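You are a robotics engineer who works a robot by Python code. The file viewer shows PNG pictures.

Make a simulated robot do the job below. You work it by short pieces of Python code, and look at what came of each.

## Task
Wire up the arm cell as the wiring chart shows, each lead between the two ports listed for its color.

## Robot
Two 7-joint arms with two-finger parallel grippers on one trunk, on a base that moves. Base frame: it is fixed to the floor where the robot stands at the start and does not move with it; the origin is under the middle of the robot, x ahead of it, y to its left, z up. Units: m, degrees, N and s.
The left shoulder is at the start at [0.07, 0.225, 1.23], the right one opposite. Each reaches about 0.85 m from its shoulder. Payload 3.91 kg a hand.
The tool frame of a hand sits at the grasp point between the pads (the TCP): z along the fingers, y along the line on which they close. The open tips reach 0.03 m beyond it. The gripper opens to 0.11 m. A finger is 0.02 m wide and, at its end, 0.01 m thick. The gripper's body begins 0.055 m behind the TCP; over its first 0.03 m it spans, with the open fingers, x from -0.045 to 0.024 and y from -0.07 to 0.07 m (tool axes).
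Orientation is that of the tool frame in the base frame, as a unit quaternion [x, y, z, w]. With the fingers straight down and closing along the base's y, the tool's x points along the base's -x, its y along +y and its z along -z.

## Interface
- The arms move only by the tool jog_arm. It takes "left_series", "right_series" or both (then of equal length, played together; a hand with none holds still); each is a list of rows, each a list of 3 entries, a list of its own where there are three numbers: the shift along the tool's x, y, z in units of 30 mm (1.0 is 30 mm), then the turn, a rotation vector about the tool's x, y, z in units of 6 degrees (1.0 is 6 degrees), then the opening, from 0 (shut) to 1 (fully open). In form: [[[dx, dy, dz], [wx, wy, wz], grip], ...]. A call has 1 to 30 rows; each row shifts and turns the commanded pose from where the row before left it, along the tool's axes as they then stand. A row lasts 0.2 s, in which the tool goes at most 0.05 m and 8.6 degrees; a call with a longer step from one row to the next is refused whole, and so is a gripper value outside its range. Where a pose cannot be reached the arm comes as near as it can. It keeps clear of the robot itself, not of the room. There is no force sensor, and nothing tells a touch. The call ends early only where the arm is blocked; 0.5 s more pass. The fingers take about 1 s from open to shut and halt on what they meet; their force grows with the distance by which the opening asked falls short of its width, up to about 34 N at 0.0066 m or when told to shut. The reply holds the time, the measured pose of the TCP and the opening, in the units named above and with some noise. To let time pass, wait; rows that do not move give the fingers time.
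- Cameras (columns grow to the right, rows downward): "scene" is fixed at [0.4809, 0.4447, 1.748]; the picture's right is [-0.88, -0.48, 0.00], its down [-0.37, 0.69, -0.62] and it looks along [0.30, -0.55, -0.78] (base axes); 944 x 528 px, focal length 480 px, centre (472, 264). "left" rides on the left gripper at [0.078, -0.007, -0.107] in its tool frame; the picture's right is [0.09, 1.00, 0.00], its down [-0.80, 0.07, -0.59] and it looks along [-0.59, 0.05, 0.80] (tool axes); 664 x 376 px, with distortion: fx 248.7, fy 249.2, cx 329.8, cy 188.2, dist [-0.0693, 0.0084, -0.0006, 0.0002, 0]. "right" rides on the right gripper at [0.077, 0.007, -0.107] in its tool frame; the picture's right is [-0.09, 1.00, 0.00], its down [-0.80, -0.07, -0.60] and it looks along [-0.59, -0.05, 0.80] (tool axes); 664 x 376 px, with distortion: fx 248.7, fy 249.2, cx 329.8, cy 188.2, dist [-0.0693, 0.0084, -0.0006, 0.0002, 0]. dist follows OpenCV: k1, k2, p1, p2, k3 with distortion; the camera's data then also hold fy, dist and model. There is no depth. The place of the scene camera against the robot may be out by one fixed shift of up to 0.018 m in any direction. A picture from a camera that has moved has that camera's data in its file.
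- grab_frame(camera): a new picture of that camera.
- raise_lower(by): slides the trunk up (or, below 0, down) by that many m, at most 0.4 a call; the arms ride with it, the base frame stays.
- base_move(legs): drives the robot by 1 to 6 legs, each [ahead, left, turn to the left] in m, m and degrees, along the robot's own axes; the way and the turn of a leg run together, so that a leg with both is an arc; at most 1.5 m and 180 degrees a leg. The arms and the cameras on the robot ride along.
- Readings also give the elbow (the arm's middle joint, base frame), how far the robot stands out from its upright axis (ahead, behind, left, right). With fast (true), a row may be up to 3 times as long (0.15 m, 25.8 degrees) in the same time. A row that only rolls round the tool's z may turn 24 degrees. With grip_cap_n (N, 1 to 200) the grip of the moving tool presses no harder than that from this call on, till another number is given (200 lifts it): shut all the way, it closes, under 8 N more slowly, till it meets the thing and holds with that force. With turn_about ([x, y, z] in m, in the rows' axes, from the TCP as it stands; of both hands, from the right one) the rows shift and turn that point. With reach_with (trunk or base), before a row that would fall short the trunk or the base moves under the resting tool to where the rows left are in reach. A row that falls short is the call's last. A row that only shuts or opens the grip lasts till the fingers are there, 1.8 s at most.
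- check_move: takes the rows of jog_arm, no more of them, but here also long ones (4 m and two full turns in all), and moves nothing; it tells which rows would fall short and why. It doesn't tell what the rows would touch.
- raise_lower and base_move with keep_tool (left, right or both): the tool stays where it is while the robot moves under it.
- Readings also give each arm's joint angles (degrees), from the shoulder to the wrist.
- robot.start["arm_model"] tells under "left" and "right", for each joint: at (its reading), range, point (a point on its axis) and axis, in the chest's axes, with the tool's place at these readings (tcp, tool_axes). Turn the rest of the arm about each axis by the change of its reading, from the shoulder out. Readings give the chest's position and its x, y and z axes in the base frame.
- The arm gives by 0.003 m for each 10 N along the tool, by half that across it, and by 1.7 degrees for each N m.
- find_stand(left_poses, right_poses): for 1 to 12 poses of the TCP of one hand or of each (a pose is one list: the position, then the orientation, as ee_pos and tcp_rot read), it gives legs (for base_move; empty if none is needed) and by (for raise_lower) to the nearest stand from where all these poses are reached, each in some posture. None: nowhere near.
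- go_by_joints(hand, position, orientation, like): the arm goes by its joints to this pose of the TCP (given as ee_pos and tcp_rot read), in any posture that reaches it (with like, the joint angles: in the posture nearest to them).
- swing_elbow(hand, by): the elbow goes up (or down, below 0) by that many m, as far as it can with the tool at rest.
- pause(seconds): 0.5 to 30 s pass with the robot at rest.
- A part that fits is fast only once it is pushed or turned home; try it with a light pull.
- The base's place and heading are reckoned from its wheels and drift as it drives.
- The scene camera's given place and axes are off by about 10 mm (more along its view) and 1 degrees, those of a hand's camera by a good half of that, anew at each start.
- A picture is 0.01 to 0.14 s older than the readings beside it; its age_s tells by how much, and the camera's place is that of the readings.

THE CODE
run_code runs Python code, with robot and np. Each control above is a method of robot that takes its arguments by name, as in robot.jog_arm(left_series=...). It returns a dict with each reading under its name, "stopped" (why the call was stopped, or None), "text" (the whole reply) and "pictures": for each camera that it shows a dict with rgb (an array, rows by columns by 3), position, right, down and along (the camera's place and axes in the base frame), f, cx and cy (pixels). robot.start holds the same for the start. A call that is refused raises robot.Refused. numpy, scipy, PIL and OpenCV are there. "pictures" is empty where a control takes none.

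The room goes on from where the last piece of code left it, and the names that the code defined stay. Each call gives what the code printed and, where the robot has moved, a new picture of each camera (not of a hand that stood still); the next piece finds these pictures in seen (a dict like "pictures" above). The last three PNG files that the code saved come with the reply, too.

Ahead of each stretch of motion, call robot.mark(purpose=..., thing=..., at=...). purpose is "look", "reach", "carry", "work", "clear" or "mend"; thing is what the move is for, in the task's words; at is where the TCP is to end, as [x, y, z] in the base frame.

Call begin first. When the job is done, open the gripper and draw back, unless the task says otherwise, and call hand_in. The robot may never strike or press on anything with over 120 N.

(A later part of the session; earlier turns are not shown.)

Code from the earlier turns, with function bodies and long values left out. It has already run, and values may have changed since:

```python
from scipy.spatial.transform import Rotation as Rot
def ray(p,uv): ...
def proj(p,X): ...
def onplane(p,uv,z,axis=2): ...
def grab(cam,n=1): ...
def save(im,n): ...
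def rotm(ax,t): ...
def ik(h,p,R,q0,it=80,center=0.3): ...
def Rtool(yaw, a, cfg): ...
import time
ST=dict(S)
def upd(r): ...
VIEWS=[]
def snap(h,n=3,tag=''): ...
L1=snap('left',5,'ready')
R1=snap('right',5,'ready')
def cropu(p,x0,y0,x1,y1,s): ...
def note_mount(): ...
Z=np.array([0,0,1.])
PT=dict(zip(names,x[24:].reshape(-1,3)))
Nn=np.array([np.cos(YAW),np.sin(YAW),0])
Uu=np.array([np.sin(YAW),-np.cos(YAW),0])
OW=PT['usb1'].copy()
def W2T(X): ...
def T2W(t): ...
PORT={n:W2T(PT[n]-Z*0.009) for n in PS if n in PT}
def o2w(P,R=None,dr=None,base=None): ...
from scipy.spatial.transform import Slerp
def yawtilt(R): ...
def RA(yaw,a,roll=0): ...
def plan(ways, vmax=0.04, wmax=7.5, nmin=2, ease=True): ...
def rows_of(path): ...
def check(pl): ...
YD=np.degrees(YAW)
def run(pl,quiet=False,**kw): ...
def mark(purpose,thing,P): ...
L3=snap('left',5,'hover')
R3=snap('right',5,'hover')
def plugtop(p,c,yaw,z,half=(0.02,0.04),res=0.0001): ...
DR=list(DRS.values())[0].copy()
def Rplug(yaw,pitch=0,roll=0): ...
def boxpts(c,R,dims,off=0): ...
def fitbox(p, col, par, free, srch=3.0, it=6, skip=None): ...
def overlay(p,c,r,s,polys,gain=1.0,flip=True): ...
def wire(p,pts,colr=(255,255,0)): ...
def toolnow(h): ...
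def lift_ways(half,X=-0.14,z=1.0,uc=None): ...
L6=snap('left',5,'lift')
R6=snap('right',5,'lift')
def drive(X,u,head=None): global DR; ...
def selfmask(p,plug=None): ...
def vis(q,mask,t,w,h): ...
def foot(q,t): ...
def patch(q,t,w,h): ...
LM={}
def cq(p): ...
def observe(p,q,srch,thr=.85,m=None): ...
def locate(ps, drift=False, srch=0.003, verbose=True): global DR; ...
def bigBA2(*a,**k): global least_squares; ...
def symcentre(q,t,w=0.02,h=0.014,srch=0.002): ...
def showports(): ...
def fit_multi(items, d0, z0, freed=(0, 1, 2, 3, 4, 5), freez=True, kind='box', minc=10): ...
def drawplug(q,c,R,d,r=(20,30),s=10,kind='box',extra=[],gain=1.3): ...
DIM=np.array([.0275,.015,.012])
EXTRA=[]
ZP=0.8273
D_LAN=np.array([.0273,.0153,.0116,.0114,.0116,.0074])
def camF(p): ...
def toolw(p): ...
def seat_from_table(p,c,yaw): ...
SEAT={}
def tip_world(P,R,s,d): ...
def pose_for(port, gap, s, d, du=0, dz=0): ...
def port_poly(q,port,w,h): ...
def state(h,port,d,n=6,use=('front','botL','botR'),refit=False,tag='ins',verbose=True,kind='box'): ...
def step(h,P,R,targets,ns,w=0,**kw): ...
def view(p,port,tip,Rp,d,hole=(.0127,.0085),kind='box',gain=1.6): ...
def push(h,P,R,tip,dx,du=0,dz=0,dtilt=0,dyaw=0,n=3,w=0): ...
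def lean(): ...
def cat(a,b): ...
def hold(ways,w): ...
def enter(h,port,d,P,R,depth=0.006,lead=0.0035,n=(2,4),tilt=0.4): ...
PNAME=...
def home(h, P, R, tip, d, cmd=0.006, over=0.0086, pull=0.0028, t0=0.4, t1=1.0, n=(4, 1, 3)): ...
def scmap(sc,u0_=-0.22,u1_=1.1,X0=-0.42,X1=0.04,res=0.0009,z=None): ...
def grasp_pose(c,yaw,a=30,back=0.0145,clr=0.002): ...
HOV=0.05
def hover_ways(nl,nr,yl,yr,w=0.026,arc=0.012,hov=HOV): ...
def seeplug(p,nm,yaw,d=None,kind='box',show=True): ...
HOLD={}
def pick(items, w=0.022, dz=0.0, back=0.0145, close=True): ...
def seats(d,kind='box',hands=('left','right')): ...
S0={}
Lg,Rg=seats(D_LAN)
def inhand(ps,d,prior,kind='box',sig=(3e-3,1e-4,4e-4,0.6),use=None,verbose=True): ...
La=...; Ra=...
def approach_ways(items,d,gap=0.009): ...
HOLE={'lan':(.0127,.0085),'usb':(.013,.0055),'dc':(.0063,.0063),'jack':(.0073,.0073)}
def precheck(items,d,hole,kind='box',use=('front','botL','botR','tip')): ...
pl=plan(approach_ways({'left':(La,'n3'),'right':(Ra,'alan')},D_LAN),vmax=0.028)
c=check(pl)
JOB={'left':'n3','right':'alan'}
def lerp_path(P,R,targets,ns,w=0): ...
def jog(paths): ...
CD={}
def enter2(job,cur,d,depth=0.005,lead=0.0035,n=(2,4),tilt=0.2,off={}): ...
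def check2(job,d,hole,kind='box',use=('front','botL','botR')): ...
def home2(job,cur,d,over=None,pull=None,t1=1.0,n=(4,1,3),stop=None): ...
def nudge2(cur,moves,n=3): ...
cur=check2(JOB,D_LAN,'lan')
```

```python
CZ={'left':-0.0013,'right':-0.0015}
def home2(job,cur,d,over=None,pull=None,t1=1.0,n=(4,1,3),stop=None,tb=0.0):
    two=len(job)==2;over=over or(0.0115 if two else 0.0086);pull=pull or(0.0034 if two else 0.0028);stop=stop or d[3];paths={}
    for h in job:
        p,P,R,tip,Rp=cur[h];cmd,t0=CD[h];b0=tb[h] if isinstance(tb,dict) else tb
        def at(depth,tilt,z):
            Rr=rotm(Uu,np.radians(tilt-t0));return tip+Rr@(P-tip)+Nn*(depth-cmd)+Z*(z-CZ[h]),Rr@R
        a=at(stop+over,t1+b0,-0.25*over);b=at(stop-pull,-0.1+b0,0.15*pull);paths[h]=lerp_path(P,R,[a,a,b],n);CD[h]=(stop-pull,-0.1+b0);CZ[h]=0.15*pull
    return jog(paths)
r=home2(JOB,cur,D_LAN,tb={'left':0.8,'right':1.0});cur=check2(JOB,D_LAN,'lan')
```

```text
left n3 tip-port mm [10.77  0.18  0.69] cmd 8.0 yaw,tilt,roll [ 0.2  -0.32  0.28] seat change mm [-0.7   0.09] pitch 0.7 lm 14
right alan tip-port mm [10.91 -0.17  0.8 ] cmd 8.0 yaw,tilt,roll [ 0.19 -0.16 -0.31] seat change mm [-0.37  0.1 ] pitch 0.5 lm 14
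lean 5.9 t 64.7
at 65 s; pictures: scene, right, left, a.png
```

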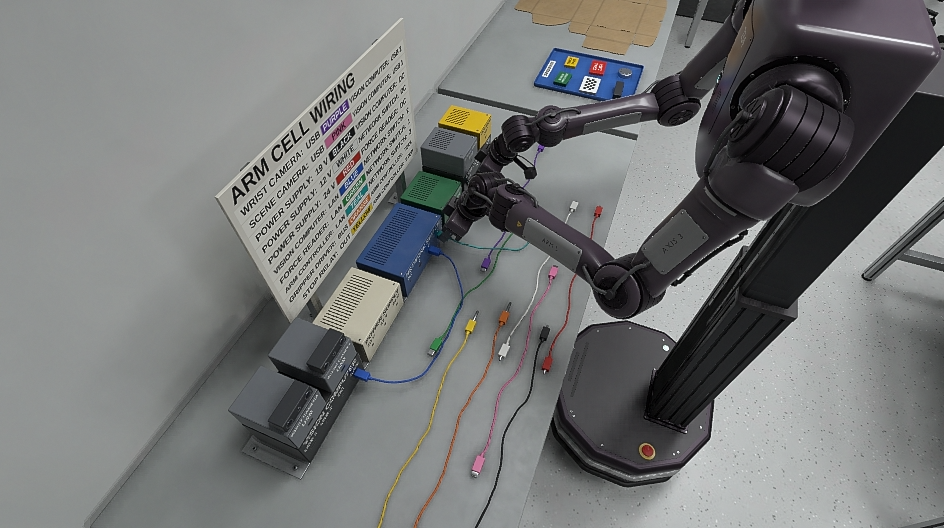

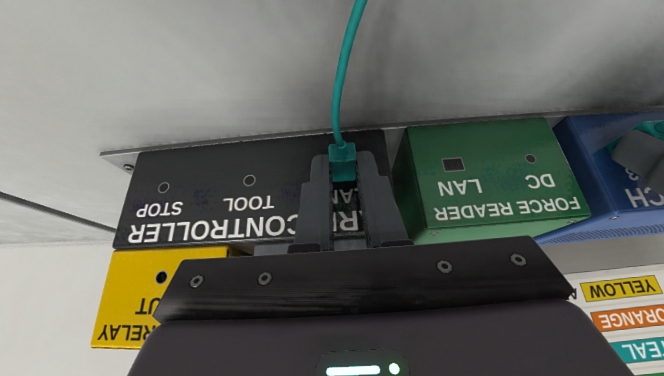

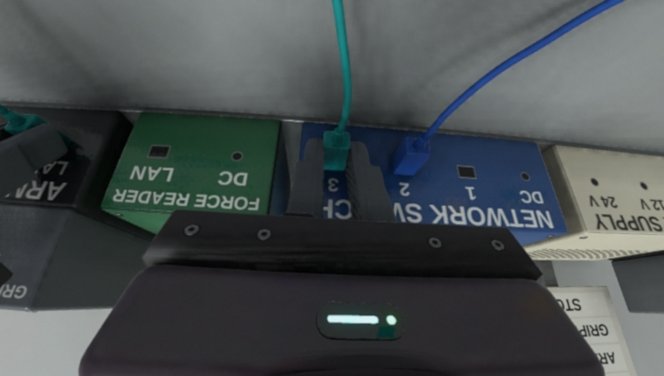

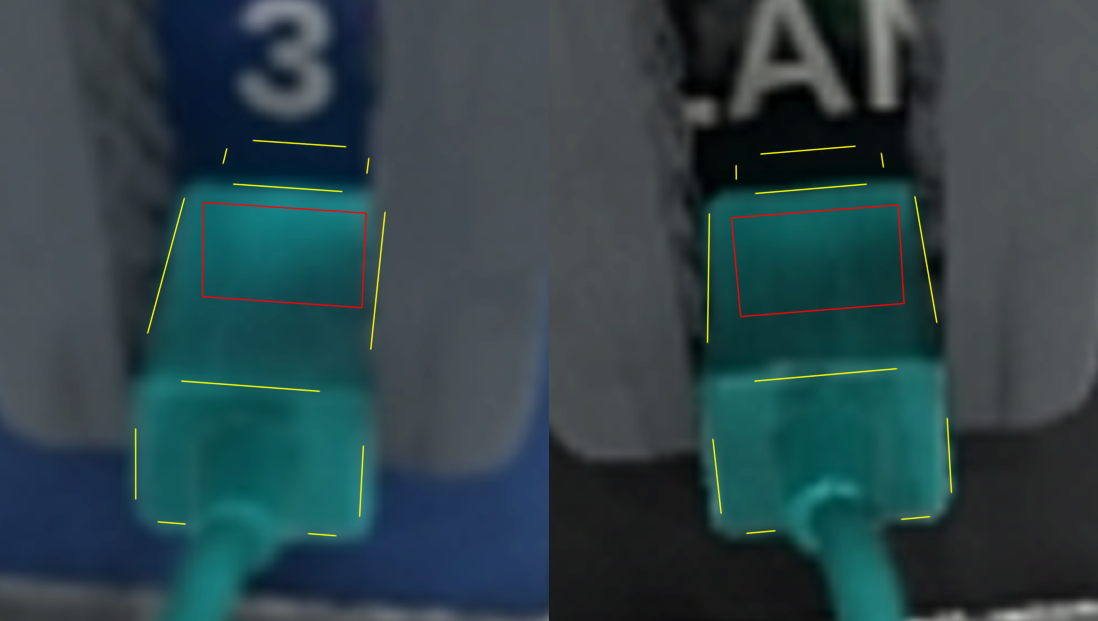

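```python
cur_teal=cur
for nm,xy,yaw in(('blackL',(0.53,0.368),90),('blackR',(0.586,-0.078),-90),('whiteL',(0.644,-0.002),90),('whiteR',(0.677,-0.463),-90)):
    q0=VIEWS[2];uv=proj(q0,np.r_[xy,0.84]);q=cq(q0);X=onplane(q,uv,ZP)
    a,e,n=fitbox(q,nm[:-1],np.r_[X,YD+yaw,0,0,DIM],[0,1]);PT[nm]=a[:3];print(nm,W2T(X),W2T(a[:3]),e,n)
for nm,yaw,p in(('pick',90,(0.33,0.22,-0.53)),('hov',90,(0.33,0.22,-0.48)),('pick',90,(0.36,0.22,-0.53)),('hov',90,(0.36,0.22,-0.48)),('ins',0,(0.62,0.07,-0.5)),('ins',0,(0.62,-0.05,-0.5)),('ins',0,(0.60,-0.1,-0.5)),('ins',0,(0.58,-0.15,-0.5)),('ins',0,(0.58,-0.15,-0.435))):
    q,e,mg,Pp=ik('left',np.array(p),Rtool(yaw,30,'A'),[15,20,-45,80,20,-90,90]);print(nm,p,q.round(),round(e,4),round(mg))
```

```text
blackL [-0.3168 -0.0798  0.8273] [-0.3185 -0.0794  0.8273] 0.20709809866700368 38
blackR [-0.3182  0.3909  0.8273] [-0.3188  0.3909  0.8273] 0.18185753192460796 33
whiteL [-0.2482  0.32    0.8273] [-0.247   0.3203  0.8273] 1.0732674897328252 29
whiteR [-0.2758  0.7954  0.8273] [-0.2779  0.7892  0.8273] 1.0177894888047025 33
pick (0.33, 0.22, -0.53) [  5.  32. -57.  97.  29. -99. 116.] 0.0 16
hov (0.33, 0.22, -0.48) [  -1.   33.  -45.  108.    6. -106.  129.] 0.0 9
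pick (0.36, 0.22, -0.53) [  8.  29. -55.  93.  31. -99. 111.] 0.0 16
hov (0.36, 0.22, -0.48) [   3.   30.  -43.  103.    6. -105.  126.] 0.0 10
ins (0.62, 0.07, -0.5) [ 34.  11. -49.  60. -17. -53.  62.] 0.0 34
ins (0.62, -0.05, -0.5) [ 43.  -6. -60.  40. -14. -51.  71.] 0.0 17
ins (0.6, -0.1, -0.5) [ 46. -13. -67.  33. -16. -51.  79.] 0.0 10
ins (0.58, -0.15, -0.5) [ 46. -23. -65.  22.  -8. -50.  74.] 0.0175 0
ins (0.58, -0.15, -0.435) [ 48. -15. -65.  43. -21. -62.  84.] 0.0 8
at 65 s; pictures: none, as the robot has not moved
```

```python
def base_world():
    x,y,th=ST['robot x, y, heading'];return o2w(np.array([x,y,0.])),th+np.degrees(DR[2])
def rel_to_stand(Pw,Rw,X,u):
    # the pose to take now so that it becomes (Pw,Rw) once the base stands at (X,u)
    b,th=base_world();Rz=rotm(Z,np.radians(th-YD));return b+Rz@(Pw-T2W([X,u,0])),Rz@Rw
def leave_to_hover(cur,nl,nr,yl,yr,stand=None,w=0.026,hov=HOV,zmid=0.95):
    ways={};op={}
    for h,nm,yaw in(('left',nl,yl),('right',nr,yr)):
        G,RG=grasp_pose(PT[nm],yaw);H=G+Z*hov
        if stand:H,RG=rel_to_stand(H,RG,*stand)
        yw=yawtilt(RG)[0]
        if h in cur:
            p,P,R,tip,Rp=cur[h];P=P-Nn*0.003;up1=P+Z*0.033-Nn*0.02;op[h]=[(P,R,0),(P,R,w)];w0=w;R1_=R
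        else:
            P,R=toolnow(h);w0=ST[h+'_width'];up1=P*.88+H*.12+Z*.004;op[h]=[(P,R,w0)]*2;R1_=RA(yawtilt(R)[0]*.88+yw*.12,30)
        mid=(up1+H)/2;mid[2]=max(zmid,mid[2])
        ways[h]=[(P,R,w0),(up1,R1_,w),(mid,RA((yawtilt(R1_)[0]+yw)/2,30),w),(H,RG,w)]
    return cat(op,plan(ways,vmax=0.035))
pl=leave_to_hover(cur,'blackL','blackR',YD+90,YD-90,stand=(-0.65,0.156));c=check(pl)
mark('clear','teal plugs',pl['left'][-1][0])
if 'every row' in c['text']:
    r=run(pl);sc=grab('scene',3)
    mark('reach','black lead plugs',grasp_pose(PT['blackL'],YD+90)[0])
    drive(-0.65,0.156)
    Lh=snap('left',6,'hover');Rh=snap('right',6,'hover');locate([Lh,Rh],drift=True,srch=0.012)
    save(np.hstack([cropu(p,265,10,415,190,5) for p in(Lh,Rh)]),'a.png');save(scmap(grab('scene',3)),'b.png')
```

```text
left 18 rows; clearance boxes 0.0081 table 0.0352
right 18 rows; clearance boxes 0.0080 table 0.0356
every row is in reach
left T [-0.2825  0.4224  0.9031] err mm [-0.6 -1.9 -0.7] ypr [96.37 29.63  0.03] w 0.0258 q [12.9, 38.1, -68.2, 106.0, 46.3, -108.1, 106.2]
right T [-0.2872  0.8643  0.904 ] err mm [ 0.2 -1.3  0.2] ypr [-83.79  29.73  -0.15] w 0.0258 q [13.2, 38.6, -68.8, 106.1, 48.0, -108.8, 105.9]
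base None [0.2402, 0.1148, 6.5] [-0.6497  0.1485  0.    ]
loc left 0 rms px 0.00 nudge mm [-0. -0.  0.] deg [-0. -0. -0.] DR [-0.0065 -0.0106  0.0107]
loc right 8 rms px 0.10 nudge mm [-0. -0.  0.] deg [ 0.02 -0.01  0.01] DR [-0.0065 -0.0106  0.0107]
at 73 s; pictures: scene, right, left, a.png, b.png
```

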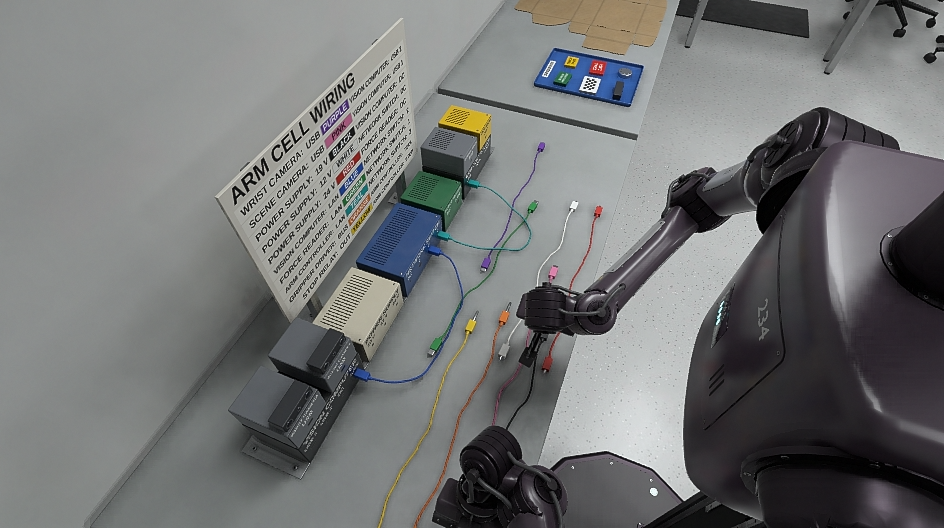

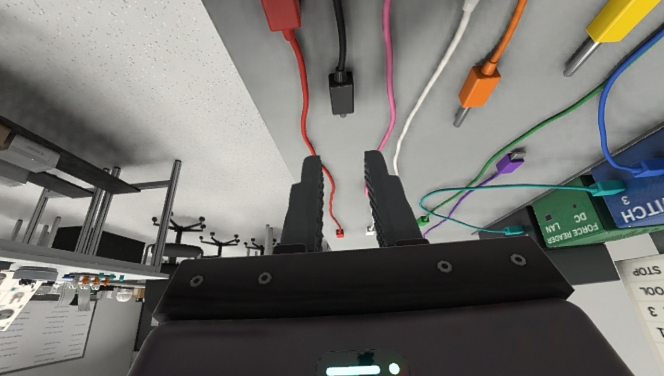

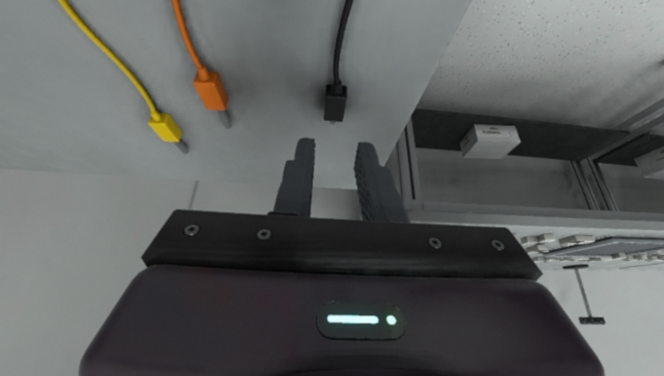

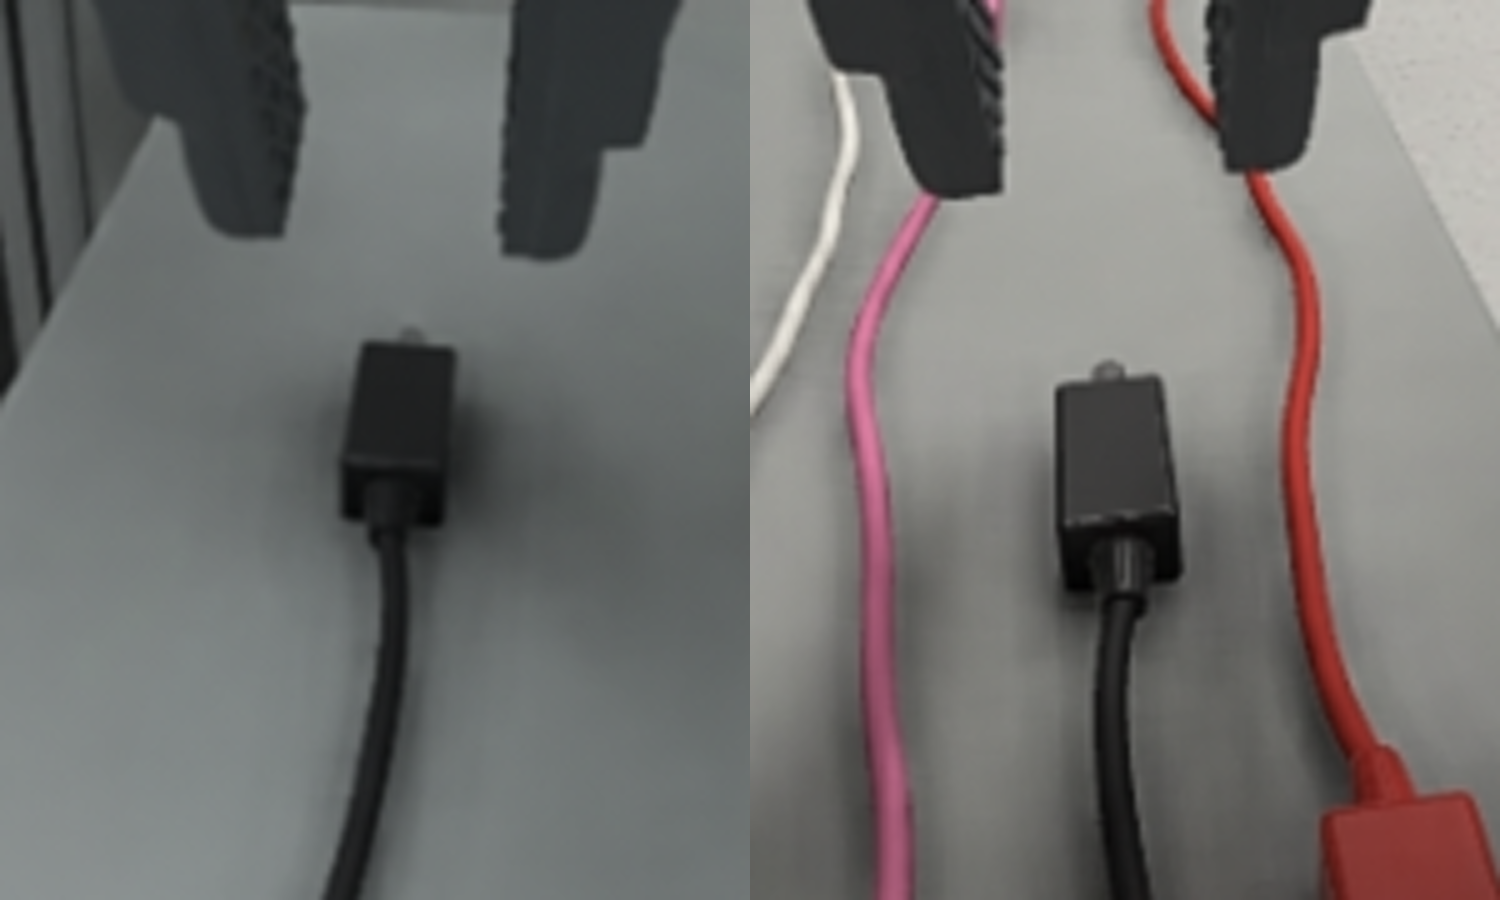

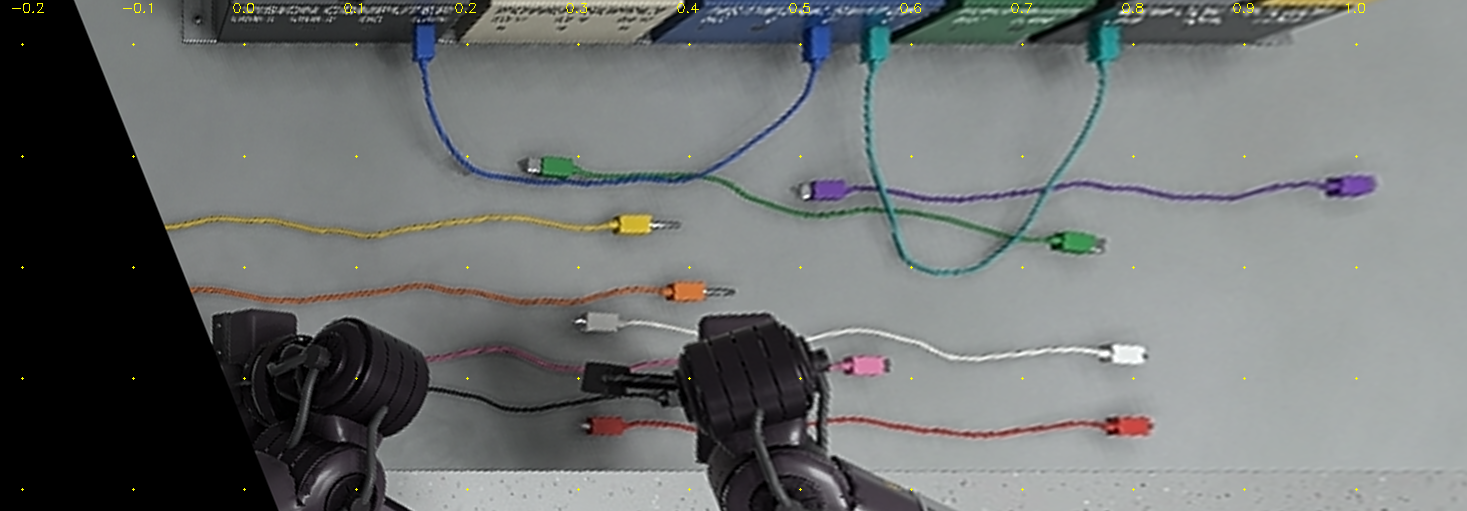

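```python
def plug_edges(c,R,d,kind='box'):
    L,W,H,l,w,hh=d;a,b,e=L/2,W/2,H/2
    E={'front':([a,-b*.55,e],[a,b*.55,e]),'rear':([-a,-b*.6,e],[-a,b*.6,e]),'botL':([-a,b*.55,-e],[-a,b*.8,-e]),'botR':([-a,-b*.8,-e],[-a,-b*.55,-e]),
       'sideL':([-a*.6,b,e],[a*.8,b,e]),'sideR':([-a*.6,-b,e],[a*.8,-b,e]),'vertL':([-a,b,-e*.7],[-a,b,e*.3]),'vertR':([-a,-b,-e*.7],[-a,-b,e*.3])}
    if kind=='box':
        E.update({'tip':([a+l,-w*.33,hh/2],[a+l,w*.33,hh/2]),'tipL':([a+l*.62,w/2,hh/2],[a+l*.85,w/2,hh/2]),'tipR':([a+l*.62,-w/2,hh/2],[a+l*.85,-w/2,hh/2])})
    elif kind=='round':
        E['tip']=([a+l,-w*.12,hh/2],[a+l,w*.12,hh/2])
    return {k:c+np.array(v)@R.T for k,v in E.items()}
D_DC=np.array([.0273,.0153,.0116,.0095,.0055,.0055])
init=[]
for p,nm,yaw in((Lh,'blackL',YD+90),(Rh,'blackR',YD-90)):
    q=cq(p);X=onplane(q,{'blackL':(335,103),'blackR':(341.5,92)}[nm],ZP)
    a,e,n=fitbox(q,'black',np.r_[X,yaw,0,0,DIM],[0,1,3]);print(W2T(a[:3]),a[3]-YD,e);init.append(a[[0,1,3]])
xk,sd,rs=fit_multi([([cq(Lh)],init[0]),([cq(Rh)],init[1])],D_DC,ZP,freed=(0,1,2,3),freez=False,kind='round');print(xk,sd*1000,[(r[0],r[2],float(r[3])) for r in rs],sep='\n')
T=[drawplug(cq(p),np.r_[xk[7+3*i:9+3*i],ZP],Rplug(xk[9+3*i]),xk[:6],(22,30),10,kind='round',gain=1.8) for i,p in enumerate((Lh,Rh))]
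save(np.hstack(T),'a.png')
LhG=[v for v in VIEWS if v['tag']=='hover' and v['hand']=='left'][1]
save(np.hstack([plugtop(cq(LhG),PT['whiteL'],YD+90,ZP),plugtop(cq(Rh),PT['orangeR'],YD-90,ZP,half=(0.02,0.05))[100:900],plugtop(cq(Rh),PT['yellowR']+Uu*0.01,YD-90,ZP),plugtop(cq(Rg),PT['purpleL'],YD+90,ZP)]),'b.png')
```

```text
[-0.3174 -0.0782  0.8273] 89.84732399250203 0.2950216060101436
[-0.3182  0.3915  0.8273] -90.12558214243023 0.47876392272135904
[  0.0269   0.0154   0.0117   0.008    0.0055   0.0055   0.8273   0.5359   0.3828  97.2561   0.5937  -0.0839 -83.1369]
[  0.3385   0.1298   0.2958   0.31     0.       0.       0.       0.1483   0.1333 797.5473   0.1095   0.123  571.2554]
[(0, 'front', 0.05), (0, 'rear', 0.4), (0, 'botL', -0.07), (0, 'botR', -0.08), (0, 'sideL', 0.01), (0, 'vertL', -0.16), (0, 'vertR', 0.14), (0, 'tip', -0.07), (1, 'front', -0.04), (1, 'rear', -0.21), (1, 'botL', 0.06), (1, 'botR', 0.08), (1, 'sideL', 0.13), (1, 'sideR', -0.12), (1, 'vertL', -0.0), (1, 'vertR', -0.01), (1, 'tip', 0.06)]
at 73 s; pictures: a.png, b.png
```

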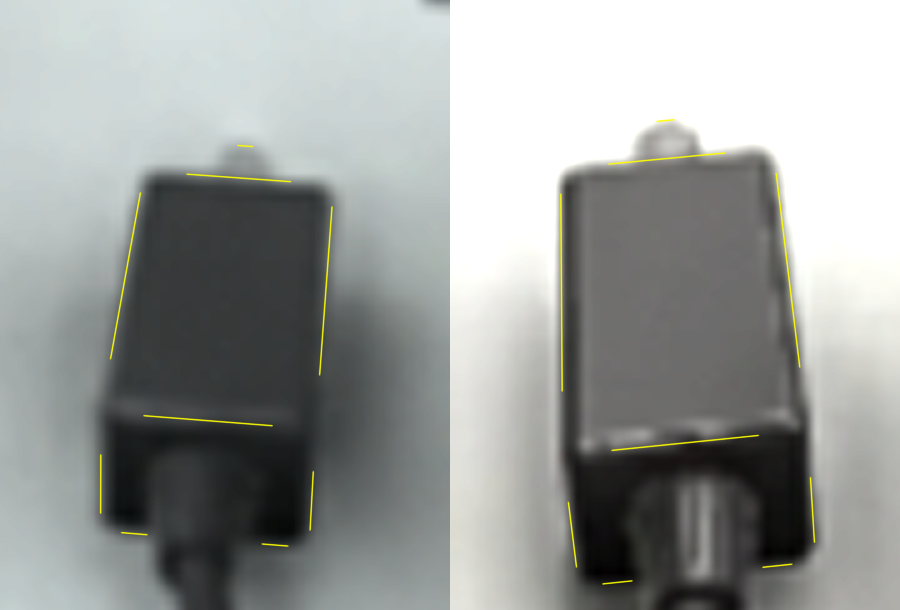

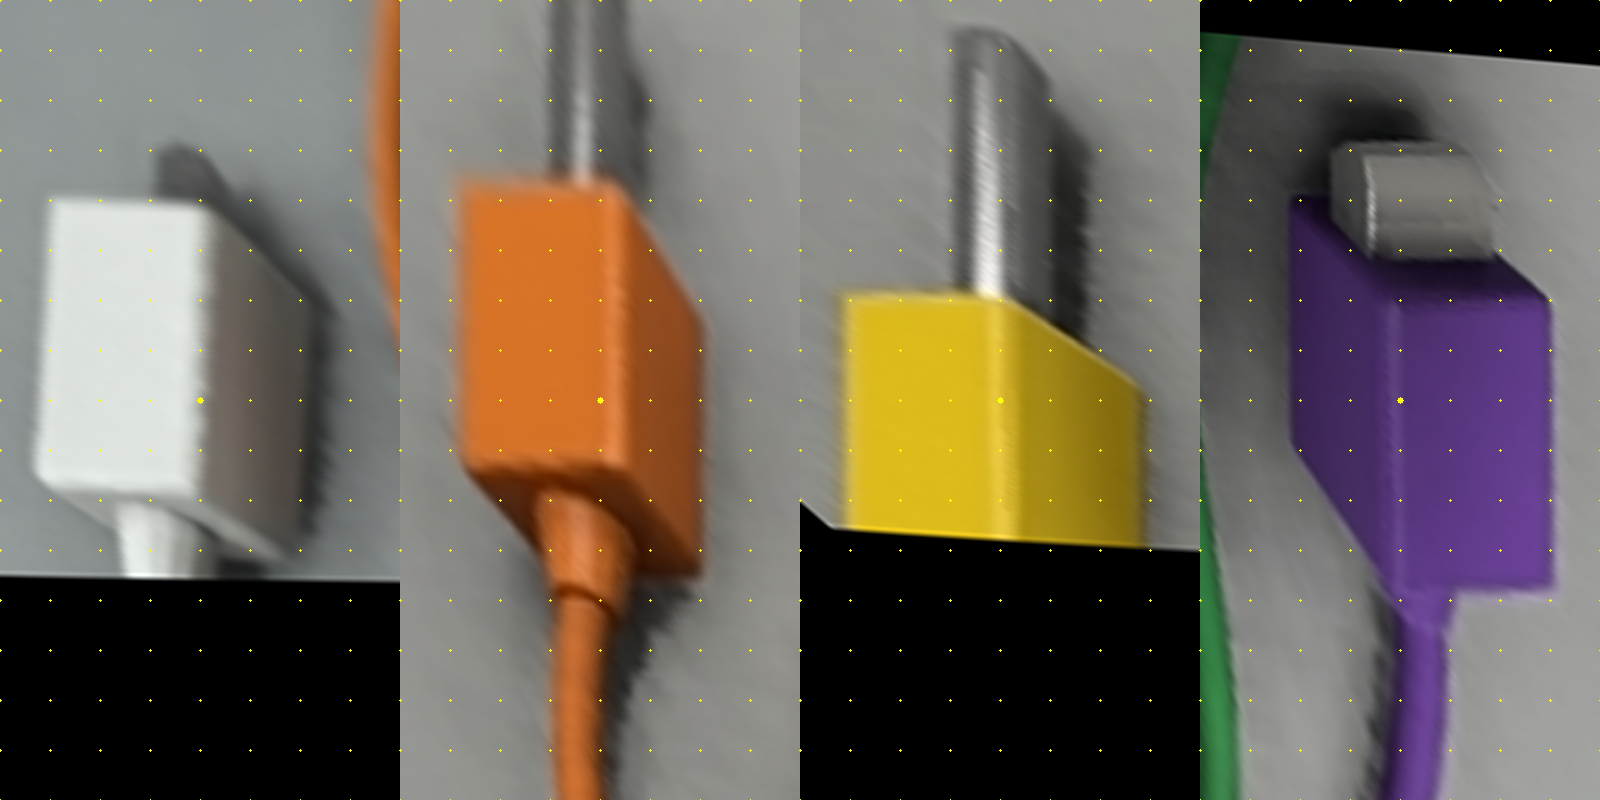

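```python
D_DC=np.array([.0271,.0154,.0117,.008,.0055,.0055])
cl=np.r_[xk[7:9],ZP];yl=xk[9];cr=np.r_[xk[10:12],ZP];yr=xk[12]
r=pick({'left':(Lh,cl,yl),'right':(Rh,cr,yr)})
Lg,Rg=seats(D_DC,'round')
```

```text
left T [-0.3176 -0.0654  0.8537] err mm [-0.3 -1.3 -0.1] ypr [97.25 29.9  -0.02] w 0.0149 q [7.6, 33.0, -63.5, 96.2, 48.0, -99.6, 102.0]
right T [-0.3169  0.3773  0.854 ] err mm [1.3 0.1 0.2] ypr [-83.2   30.     0.08] w 0.0151 q [9.9, 31.7, -66.5, 95.2, 48.4, -101.3, 103.8]
loc left 0 rms px 0.00 nudge mm [0. 0. 0.] deg [0. 0. 0.] DR 
loc right 4 rms px 0.11 nudge mm [-0.1  0.3 -0.3] deg [0.01 0.03 0.01] DR 
left from table [ 13.22  -0.3  -26.38] 0.1
seat mm [ 12.47  -0.45 -26.62] pitch -0.81 [('front', -0.64), ('botL', -0.23), ('botR', -0.01), ('tip', 0.32)]
right from table [ 14.71  -1.27 -26.33] 0.01
seat mm [ 14.98   0.15 -26.42] pitch -0.45 [('front', -0.39), ('rear', -0.15), ('botL', 0.11), ('botR', -0.29), ('tip', 0.15)]
at 75 s; pictures: scene, right, left, a.png
```

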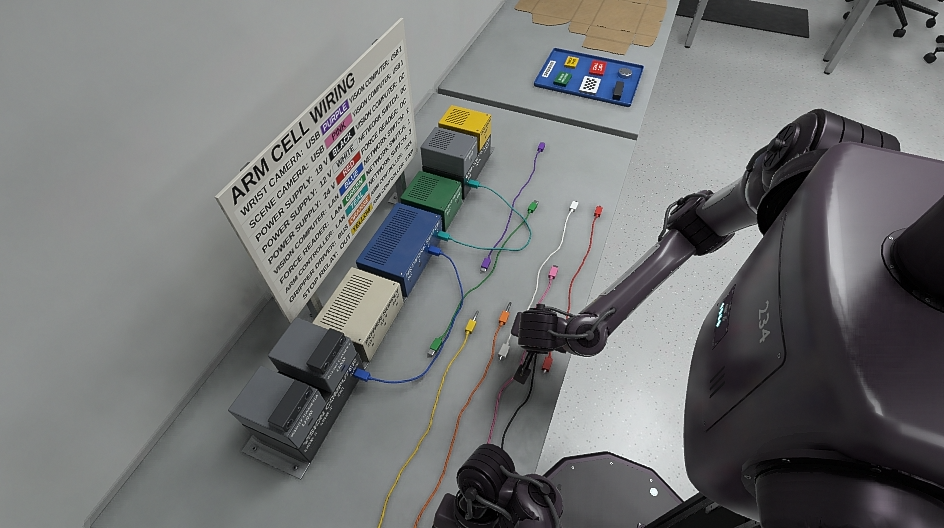

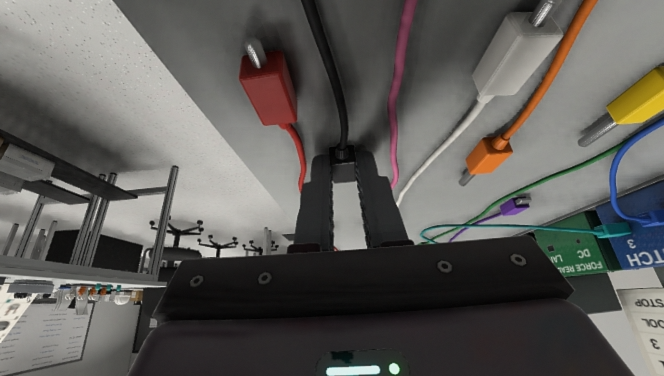

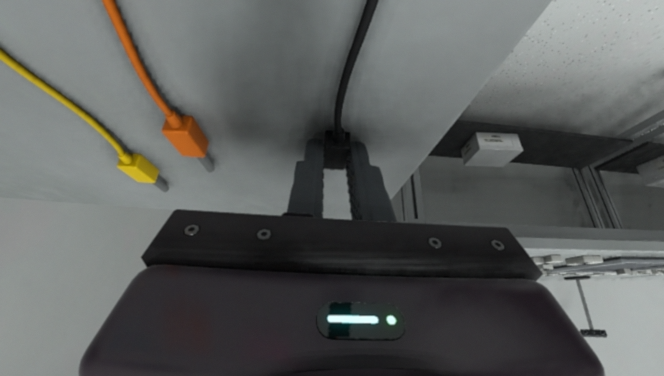

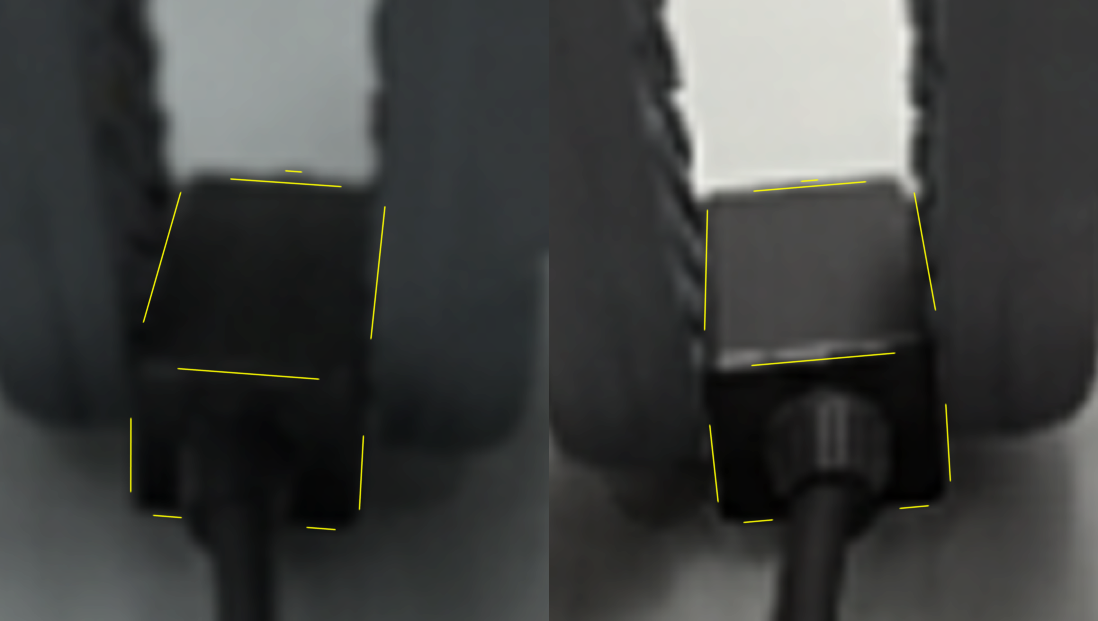

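```python
def reseat(ps,d,kind,use):
    for p in ps:
        h=p['hand'];c,yaw=HOLD[h];s0=seat_from_table(p,c,yaw)
        SEAT[h]=inhand([p],d,s0,kind=kind,use=use,sig=(1e-3,1e-4,4e-4,0.3));S0[h]=SEAT[h].copy()
reseat([Lg,Rg],D_DC,'round',('front','botL','botR'))
def join_ways(a,b): return {h:a[h]+b[h] for h in a}
def down_to(h,port,d,gap=0.009):
    G,RG=pose_for(port,gap,SEAT[h],d);return [(G-Nn*0.014+Z*0.035,RG,0),(G,RG,0)]
lw=lift_ways(0.13,X=-0.15,z=1.0,uc=0.18)
Wt=T2W([-0.085,0.285,0.935])
ways=join_ways(lw,{'left':down_to('left','vdc',D_DC,0.011),'right':[(Wt+Z*0.02+Uu*0.006-Nn*0.006,RA(YD+8,30),0),(Wt,RA(YD+10,30),0)]})
pl=plan(ways,vmax=0.032);c=check(pl)
mark('carry','black lead',pose_for('vdc',-0.008,SEAT['left'],D_DC)[0])
if 'every row' in c['text']:
    r=run(pl)
    Lp=snap('left',6,'pre');Rw=snap('right',6,'wait');locate([Lp,Rw],drift=True,srch=0.008)
    P,R=toolw(Lp);tip,Rp=tip_world(P,R,SEAT['left'],D_DC);print('tip-port',(W2T(tip)-PORT['vdc'])*1000)
    inhand([Lp],D_DC,S0['left'],kind='round',use=('front','botL','botR'));inhand([Rw],D_DC,S0['right'],kind='round',use=('front','botL','botR'))
    def sideview(pw,tip,Rp,d,port,hole,s=14,r=(26,22),gain=1.6):
        q=cq(pw);c=tip-Rp[:,0]*(d[0]/2+d[3]);ax=proj(q,[c,tip+Rp[:,0]*0.0015])
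        return overlay(q,proj(q,tip),r,s,wire(q,boxpts(c,Rp,d[:3]))+[(ax,(255,0,255)),(port_poly(q,port,*HOLE[hole]),(255,0,0))],gain=gain)
    save(view(Lp,'vdc',tip,Rp,D_DC,HOLE['dc'],'round',gain=2.2),'a.png');save(sideview(Rw,tip,Rp,D_DC,'vdc','dc',gain=2),'b.png')
```

```text
seat mm [ 12.62  -0.45 -26.44] pitch 0.14 [('front', -0.07), ('botL', -0.03), ('botR', 0.18)]
seat mm [ 14.93   0.15 -26.24] pitch 0.03 [('front', -0.05), ('botL', 0.22), ('botR', -0.19)]
left 23 rows; clearance boxes 0.0215 table 0.0002
right 23 rows; clearance boxes 0.0606 table 0.0005
every row is in reach
left T [-0.0458  0.099   0.8866] err mm [-0.7  1.7 -1.2] ypr [ 7.37 30.09  0.18] w 0.0148 q [21.6, 4.9, -36.0, 68.0, 2.5, -58.1, 34.2]
right T [-0.0866  0.2843  0.9363] err mm [-1.6 -0.7  1.3] ypr [17.39 30.16  0.05] w 0.015 q [6.7, 6.6, -17.1, 90.7, -9.5, -64.7, 18.1]
loc left 11 rms px 0.20 nudge mm [0.2 0.9 0.5] deg [ 0.04 -0.1   0.01] DR [-0.0056 -0.0079  0.0079]
loc right 19 rms px 0.10 nudge mm [-0.2 -0.8 -0.3] deg [-0.03  0.01 -0.  ] DR [-0.0056 -0.0079  0.0079]
tip-port [-9.6787 -0.0935 -0.2631]
seat mm [ 12.57  -0.45 -26.44] pitch 0.14 [('botL', -0.02), ('botR', 0.02)]
seat mm [ 14.77   0.15 -26.27] pitch -0.04 [('front', 0.05), ('botL', 0.0), ('botR', -0.04)]
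at 81 s; pictures: scene, right, left, a.png, b.png
```

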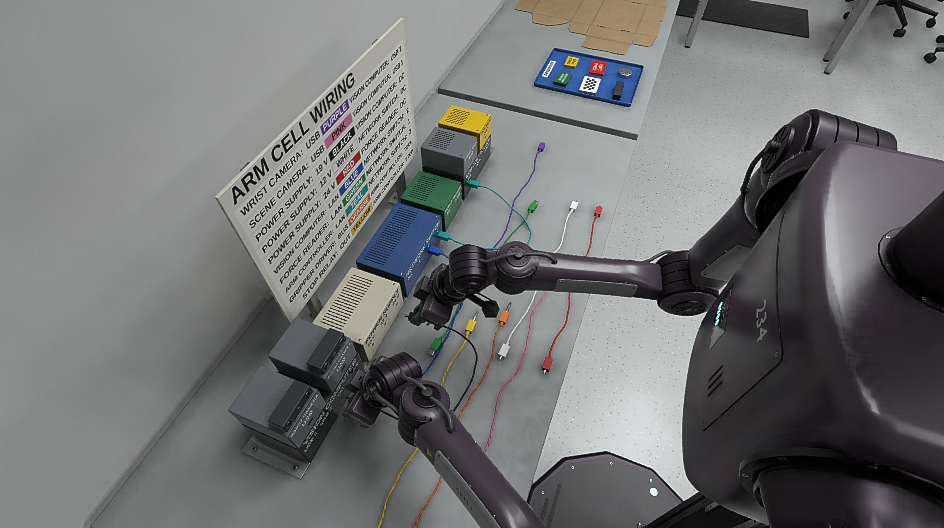

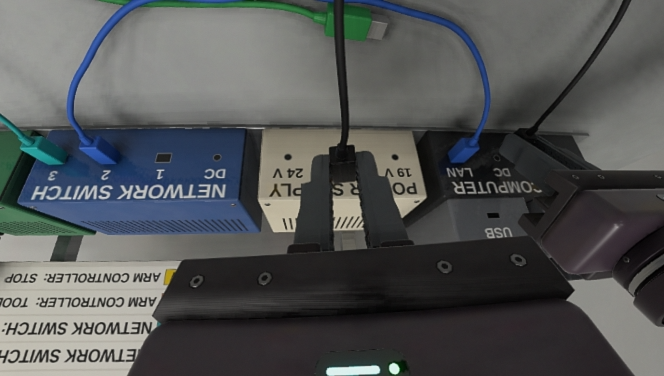

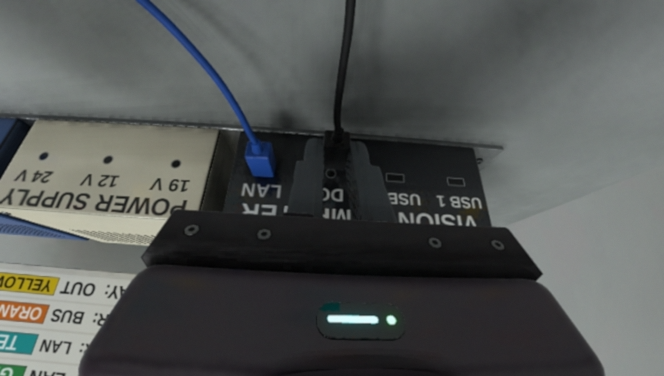

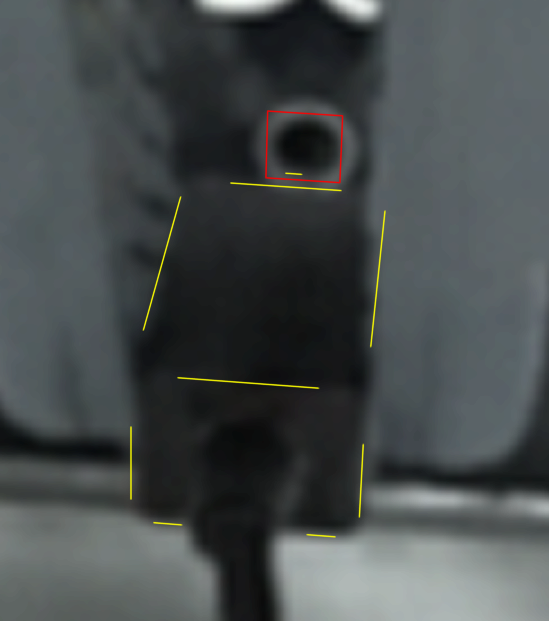

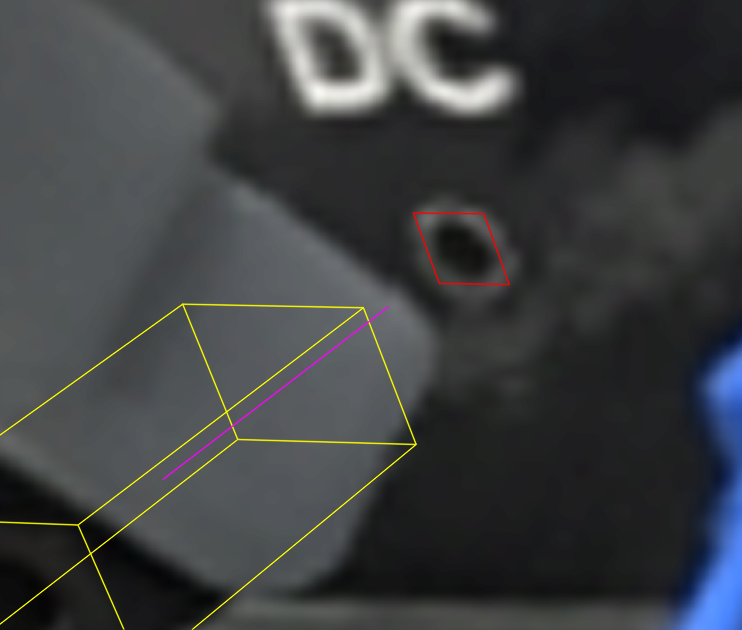

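```python
def resid(p):
    q=cq(p)
    print([(n,round(mx,2),(proj(q,T2W(LM[n]['t']))-uv).round(2).tolist()) for n,uv,mx,d in p['ob']])
resid(Lp)
t,mx=symcentre(cq(Lp),PORT['vdc'].copy(),w=0.009,h=0.006,srch=0.0012);print((t-PORT['vdc'])*1000,mx)
```

```text
[('v19', 0.99, [0.56, 0.11]), ('v12', 0.99, [0.53, 0.06]), ('v24', 1.0, [0.25, -0.02]), ('usb1_lab', 0.97, [0.1, -0.06]), ('v19_lab', 0.98, [-0.16, 0.01]), ('v12_lab', 0.99, [-0.08, -0.03]), ('v24_lab', 0.99, [-0.26, -0.03]), ('ti0.241_0.90', 0.98, [-0.09, 0.01]), ('ti0.268_0.90', 0.98, [-0.11, 0.02]), ('ti0.294_0.90', 0.98, [-0.11, -0.02]), ('usb1', 0.91, [-0.14, 0.02])]
[0.     0.1593 0.0659] 0.9478060007095337
at 81 s; pictures: none, as the robot has not moved
```

```python
rows=[]
for p in VIEWS:
    if 'ob' in p and len(p['ob'])>=8:
        q=cq(p);tc=W2T(q['position']);d={n:(uv,mx) for n,uv,mx,_ in p['ob']}
        for n in PORT:
            if n in d and n+'_lab' in d and min(d[n][1],d[n+'_lab'][1])>.95:
                def onface(uv):
                    v=ray(q,uv);return W2T(q['position']+v*((OW-q['position'])@Nn)/(v@Nn))
                e=(onface(d[n][0])-LM[n]['t'])-(onface(d[n+'_lab'][0])-LM[n+'_lab']['t'])
                sl=(PORT[n][1]-tc[1])/-tc[0]
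                rows.append((n,sl,e[1]*1000,e[2]*1000))
for n in PORT:
    a=np.array([r[1:] for r in rows if r[0]==n])
    if len(a)>=4:
        k=np.polyfit(a[:,0],a[:,1],1);print(n,len(a),'slope %.2f at-normal %.2f'%tuple(k),'rms %.2f'%np.std(a[:,1]-np.polyval(k,a[:,0])),'range',a[:,0].min().round(1),a[:,0].max().round(1),'dz %.2f'%a[:,2].mean())
```

```text
v19 13 slope 0.55 at-normal 0.25 rms 0.58 range -1.4 0.6 dz -0.24
v12 17 slope 0.50 at-normal 0.07 rms 0.42 range -1.6 0.9 dz -0.18
v24 23 slope 0.27 at-normal -0.07 rms 0.49 range -1.5 1.3 dz -0.29
ndc 8 slope 0.10 at-normal -0.32 rms 0.39 range -1.1 0.6 dz -0.44
n1 8 slope -0.22 at-normal -0.40 rms 0.56 range -1.2 0.8 dz -0.13
n3 8 slope 0.30 at-normal -0.02 rms 0.09 range -0.9 1.1 dz -0.37
fdc 12 slope -0.29 at-normal 0.09 rms 0.40 range -0.6 1.4 dz -0.18
flan 12 slope 0.42 at-normal -0.30 rms 0.56 range -0.5 1.2 dz -0.14
stop 4 slope 0.60 at-normal -0.45 rms 0.12 range 0.4 1.2 dz -0.12
at 81 s; pictures: none, as the robot has not moved
```

```python
def upgrade(views,thr=.94):
    cnt=0
    for n,lm in LM.items():
        b=None
        for p in views:
            q=cq(p);tc=W2T(q['position'])
            if abs(lm['t'][1]-tc[1])>0.75*-tc[0]:continue
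            o=[k for k in p.get('ob',[]) if k[0]==n and k[2]>thr]
            if o and vis(q,p['mask'],lm['t'],lm['w']+.003,lm['h']+.003):
                f=foot(q,lm['t'])*(1.1 if p['hand']=='left' else 1)
                if f<0.85*lm['fp'] and(b is None or f<b[0]):b=(f,p,q)
        if b:
            f,p,q=b;t=lm['t']
            if n in PORT:t,mx=symcentre(q,t,srch=0.0012)
            LM[n]=dict(t=t,w=lm['w'],h=lm['h'],img=patch(q,t,lm['w'],lm['h']),fp=f,src=p);cnt+=1
    print('upgraded',cnt)
_obs=observe
def remap_all(extra_views=[]):
    global observe
    vs=[p for p in VIEWS if len(p.get('ob',[]))>=8]
    for p in vs:
        if 'mask' not in p:p['mask']=selfmask(p)
    upgrade(vs)
    keep=[]
    for p in vs:
        if not any(k['hand']==p['hand'] and np.linalg.norm(k['position']-p['position'])<0.012 for k in keep):keep.append(p)
    keep=[p for p in[L1,R1,L3,R3,L6,R6] if not any(p is k for k in keep)]+keep
    observe=lambda p,q,s,thr=.93,m=None:_obs(p,q,0.0025,.93,m)
    try: return bigBA2(keep,EXTRA[:6]+EXTRA[6:11])
    finally: observe=_obs
t0=time.time();xx=remap_all();print(time.time()-t0)
for n in PORT:print(n,LM[n]['t'][1:],end='; ')
save(showports(),'a.png')
```

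```text
upgraded 38
L [-0.0009  0.0064  0.0073 -0.0046  0.004  -0.0054] [0.0007 0.0007 0.0005 0.0001 0.0009 0.0004]
R [-0.0031 -0.0031  0.0107 -0.0078 -0.0049 -0.0022] [0.0007 0.0007 0.0005 0.0001 0.0009 0.0004]
z [0.8276 0.8614 0.9253] [0.0011 0.0009 0.0009]
finger [ 0.0096  0.0291  0.0009  0.025  -0.0661  0.0244  0.0445] [0.0006 0.0009 0.0001 0.0008 0.0009 0.0002 0.0004]
dr [-0.002  -0.0008  0.0029 -0.0061 -0.0098  0.0103 -0.0062 -0.0075  0.0077 -0.0051 -0.0021  0.0034 -0.0046 -0.0025  0.0035 -0.0052  0.0037  0.0023 -0.0039
  0.0014  0.0059] [0.0007 0.0009 0.0012 0.0045 0.0029 0.0064 0.0005 0.0009 0.0013 0.0008 0.0011 0.0017 0.0003 0.0005 0.0008 0.0003 0.0006 0.0009 0.0004 0.0006 0.0009]
left ready 50 rms 0.07 [ 0.2 -0.5 -0. ] [0.05 0.05 0.05]
right ready 62 rms 0.06 [ 0.1  0.5 -0.5] [ 0.05  0.04 -0.04]
left hover 14 rms 0.29 [ 0.3 -0.3  0.3] [-0.08 -0.04  0.04]
right hover 7 rms 0.99 [ 0.2 -0.2 -0.2] [ 0.05 -0.04  0.01]
left lift 48 rms 0.06 [0.3 0.4 0.9] [-0.01 -0.02 -0.04]
right lift 21 rms 0.06 [-0.3  0.  -0.1] [-0.03 -0.03 -0.01]
left arr 38 rms 0.07 [-0.2  0.3 -0.1] [-0.   -0.01  0.05]
right arr 48 rms 0.05 [0.5 0.3 0.4] [-0.01 -0.08 -0.03]
left pre 8 rms 0.07 [-0.4  0.3 -0.4] [ 0.    0.   -0.02]
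right wait 32 rms 0.07 [-0.2 -0.1  0.9] [-0.05 -0.05 -0.02]
left ins 11 rms 0.07 [0.1 0.2 0.4] [ 0.07 -0.05 -0.01]
left ins 12 rms 0.08 [-0.  -0.   0.4] [ 0.01 -0.08  0.  ]
right ins 18 rms 0.09 [ 0.3  0.4 -0.7] [ 0.   -0.01 -0.01]
left after 14 rms 0.07 [-0.2  0.1 -0.1] [-0.02 -0.04 -0.04]
right ins 14 rms 0.06 [ 0.3 -0.2  0.1] [ 0.01 -0.05 -0.  ]
right hover 7 rms 0.06 [-0.1 -0.1  0.2] [ 0.   -0.04 -0.01]
left hover 10 rms 0.06 [ 0.  -0.5 -0.5] [-0.14 -0.11  0.01]
right hover 8 rms 0.09 [ 0.  -0.8 -0.1] [ 0.01 -0.03  0.  ]
left arr 48 rms 0.06 [ 0.4  0.1 -0.1] [-0.03  0.04 -0.05]
right arr 22 rms 0.05 [-0.3 -0.1 -0.1] [-0.02 -0.01  0.04]
left pre 17 rms 0.07 [-0.1 -0.4  0.5] [ 0.   -0.06  0.04]
right pre 8 rms 0.06 [0.3 0.4 0.3] [-0.01 -0.02 -0.03]
left ins 15 rms 0.08 [ 0.1  0.  -0.7] [ 0.   -0.05 -0.01]
right ins 11 rms 0.06 [-0.4  0.1  0. ] [ 0.   -0.    0.03]
right hover 7 rms 0.06 [-0.  -0.   0.1] [ 0.05 -0.02  0.  ]
left pre 10 rms 0.11 [0.  0.5 0.5] [ 0.04 -0.1  -0.  ]
right wait 18 rms 0.07 [-0.  -0.5 -0.3] [-0.03  0.    0.  ]
right raised 11 rms 0.16 [-0.  -0.3 -0.2] [-0.04  0.03 -0.03]
left start 5 rms 0.12 [-0.2 -0.1 -0.3] [ 0.    0.05 -0.02]
left raised 13 rms 0.20 [-0.2  0.4  0. ] [0.05 0.03 0.02]
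right start 5 rms 0.21 [ 0.1 -0.  -0.1] [-0.02 -0.01  0.01]
left stand1 12 rms 0.03 [-0.6  0.1 -0.3] [0.02 0.05 0.01]
right at 1 rms 0.02 [ 0.1  0.1 -0.1] [ 0.   -0.    0.01]
left at 1 rms 0.01 [ 0. -0. -0.] [-0. -0. -0.]
19.67367649078369
wrist [0.017  0.9253]; scene [0.1242 0.9254]; usb1 [-0.0028  0.8614]; usb2 [0.0473 0.8614]; vdc [0.0973 0.8614]; vlan [0.1474 0.8614]; v19 [0.2141 0.8614]; v12 [0.2674 0.8614]; v24 [0.3207 0.8614]; ndc [0.3872 0.8615]; n1 [0.4371 0.8614]; n2 [0.4873 0.8613]; n3 [0.5372 0.8614]; fdc [0.6047 0.8614]; flan [0.6596 0.8614]; alan [0.7354 0.8614]; tool [0.8021 0.8614]; stop [0.8688 0.8614]; bus [0.7504 0.9253]; out [0.8563 0.9253];
at 81 s; pictures: a.png
```

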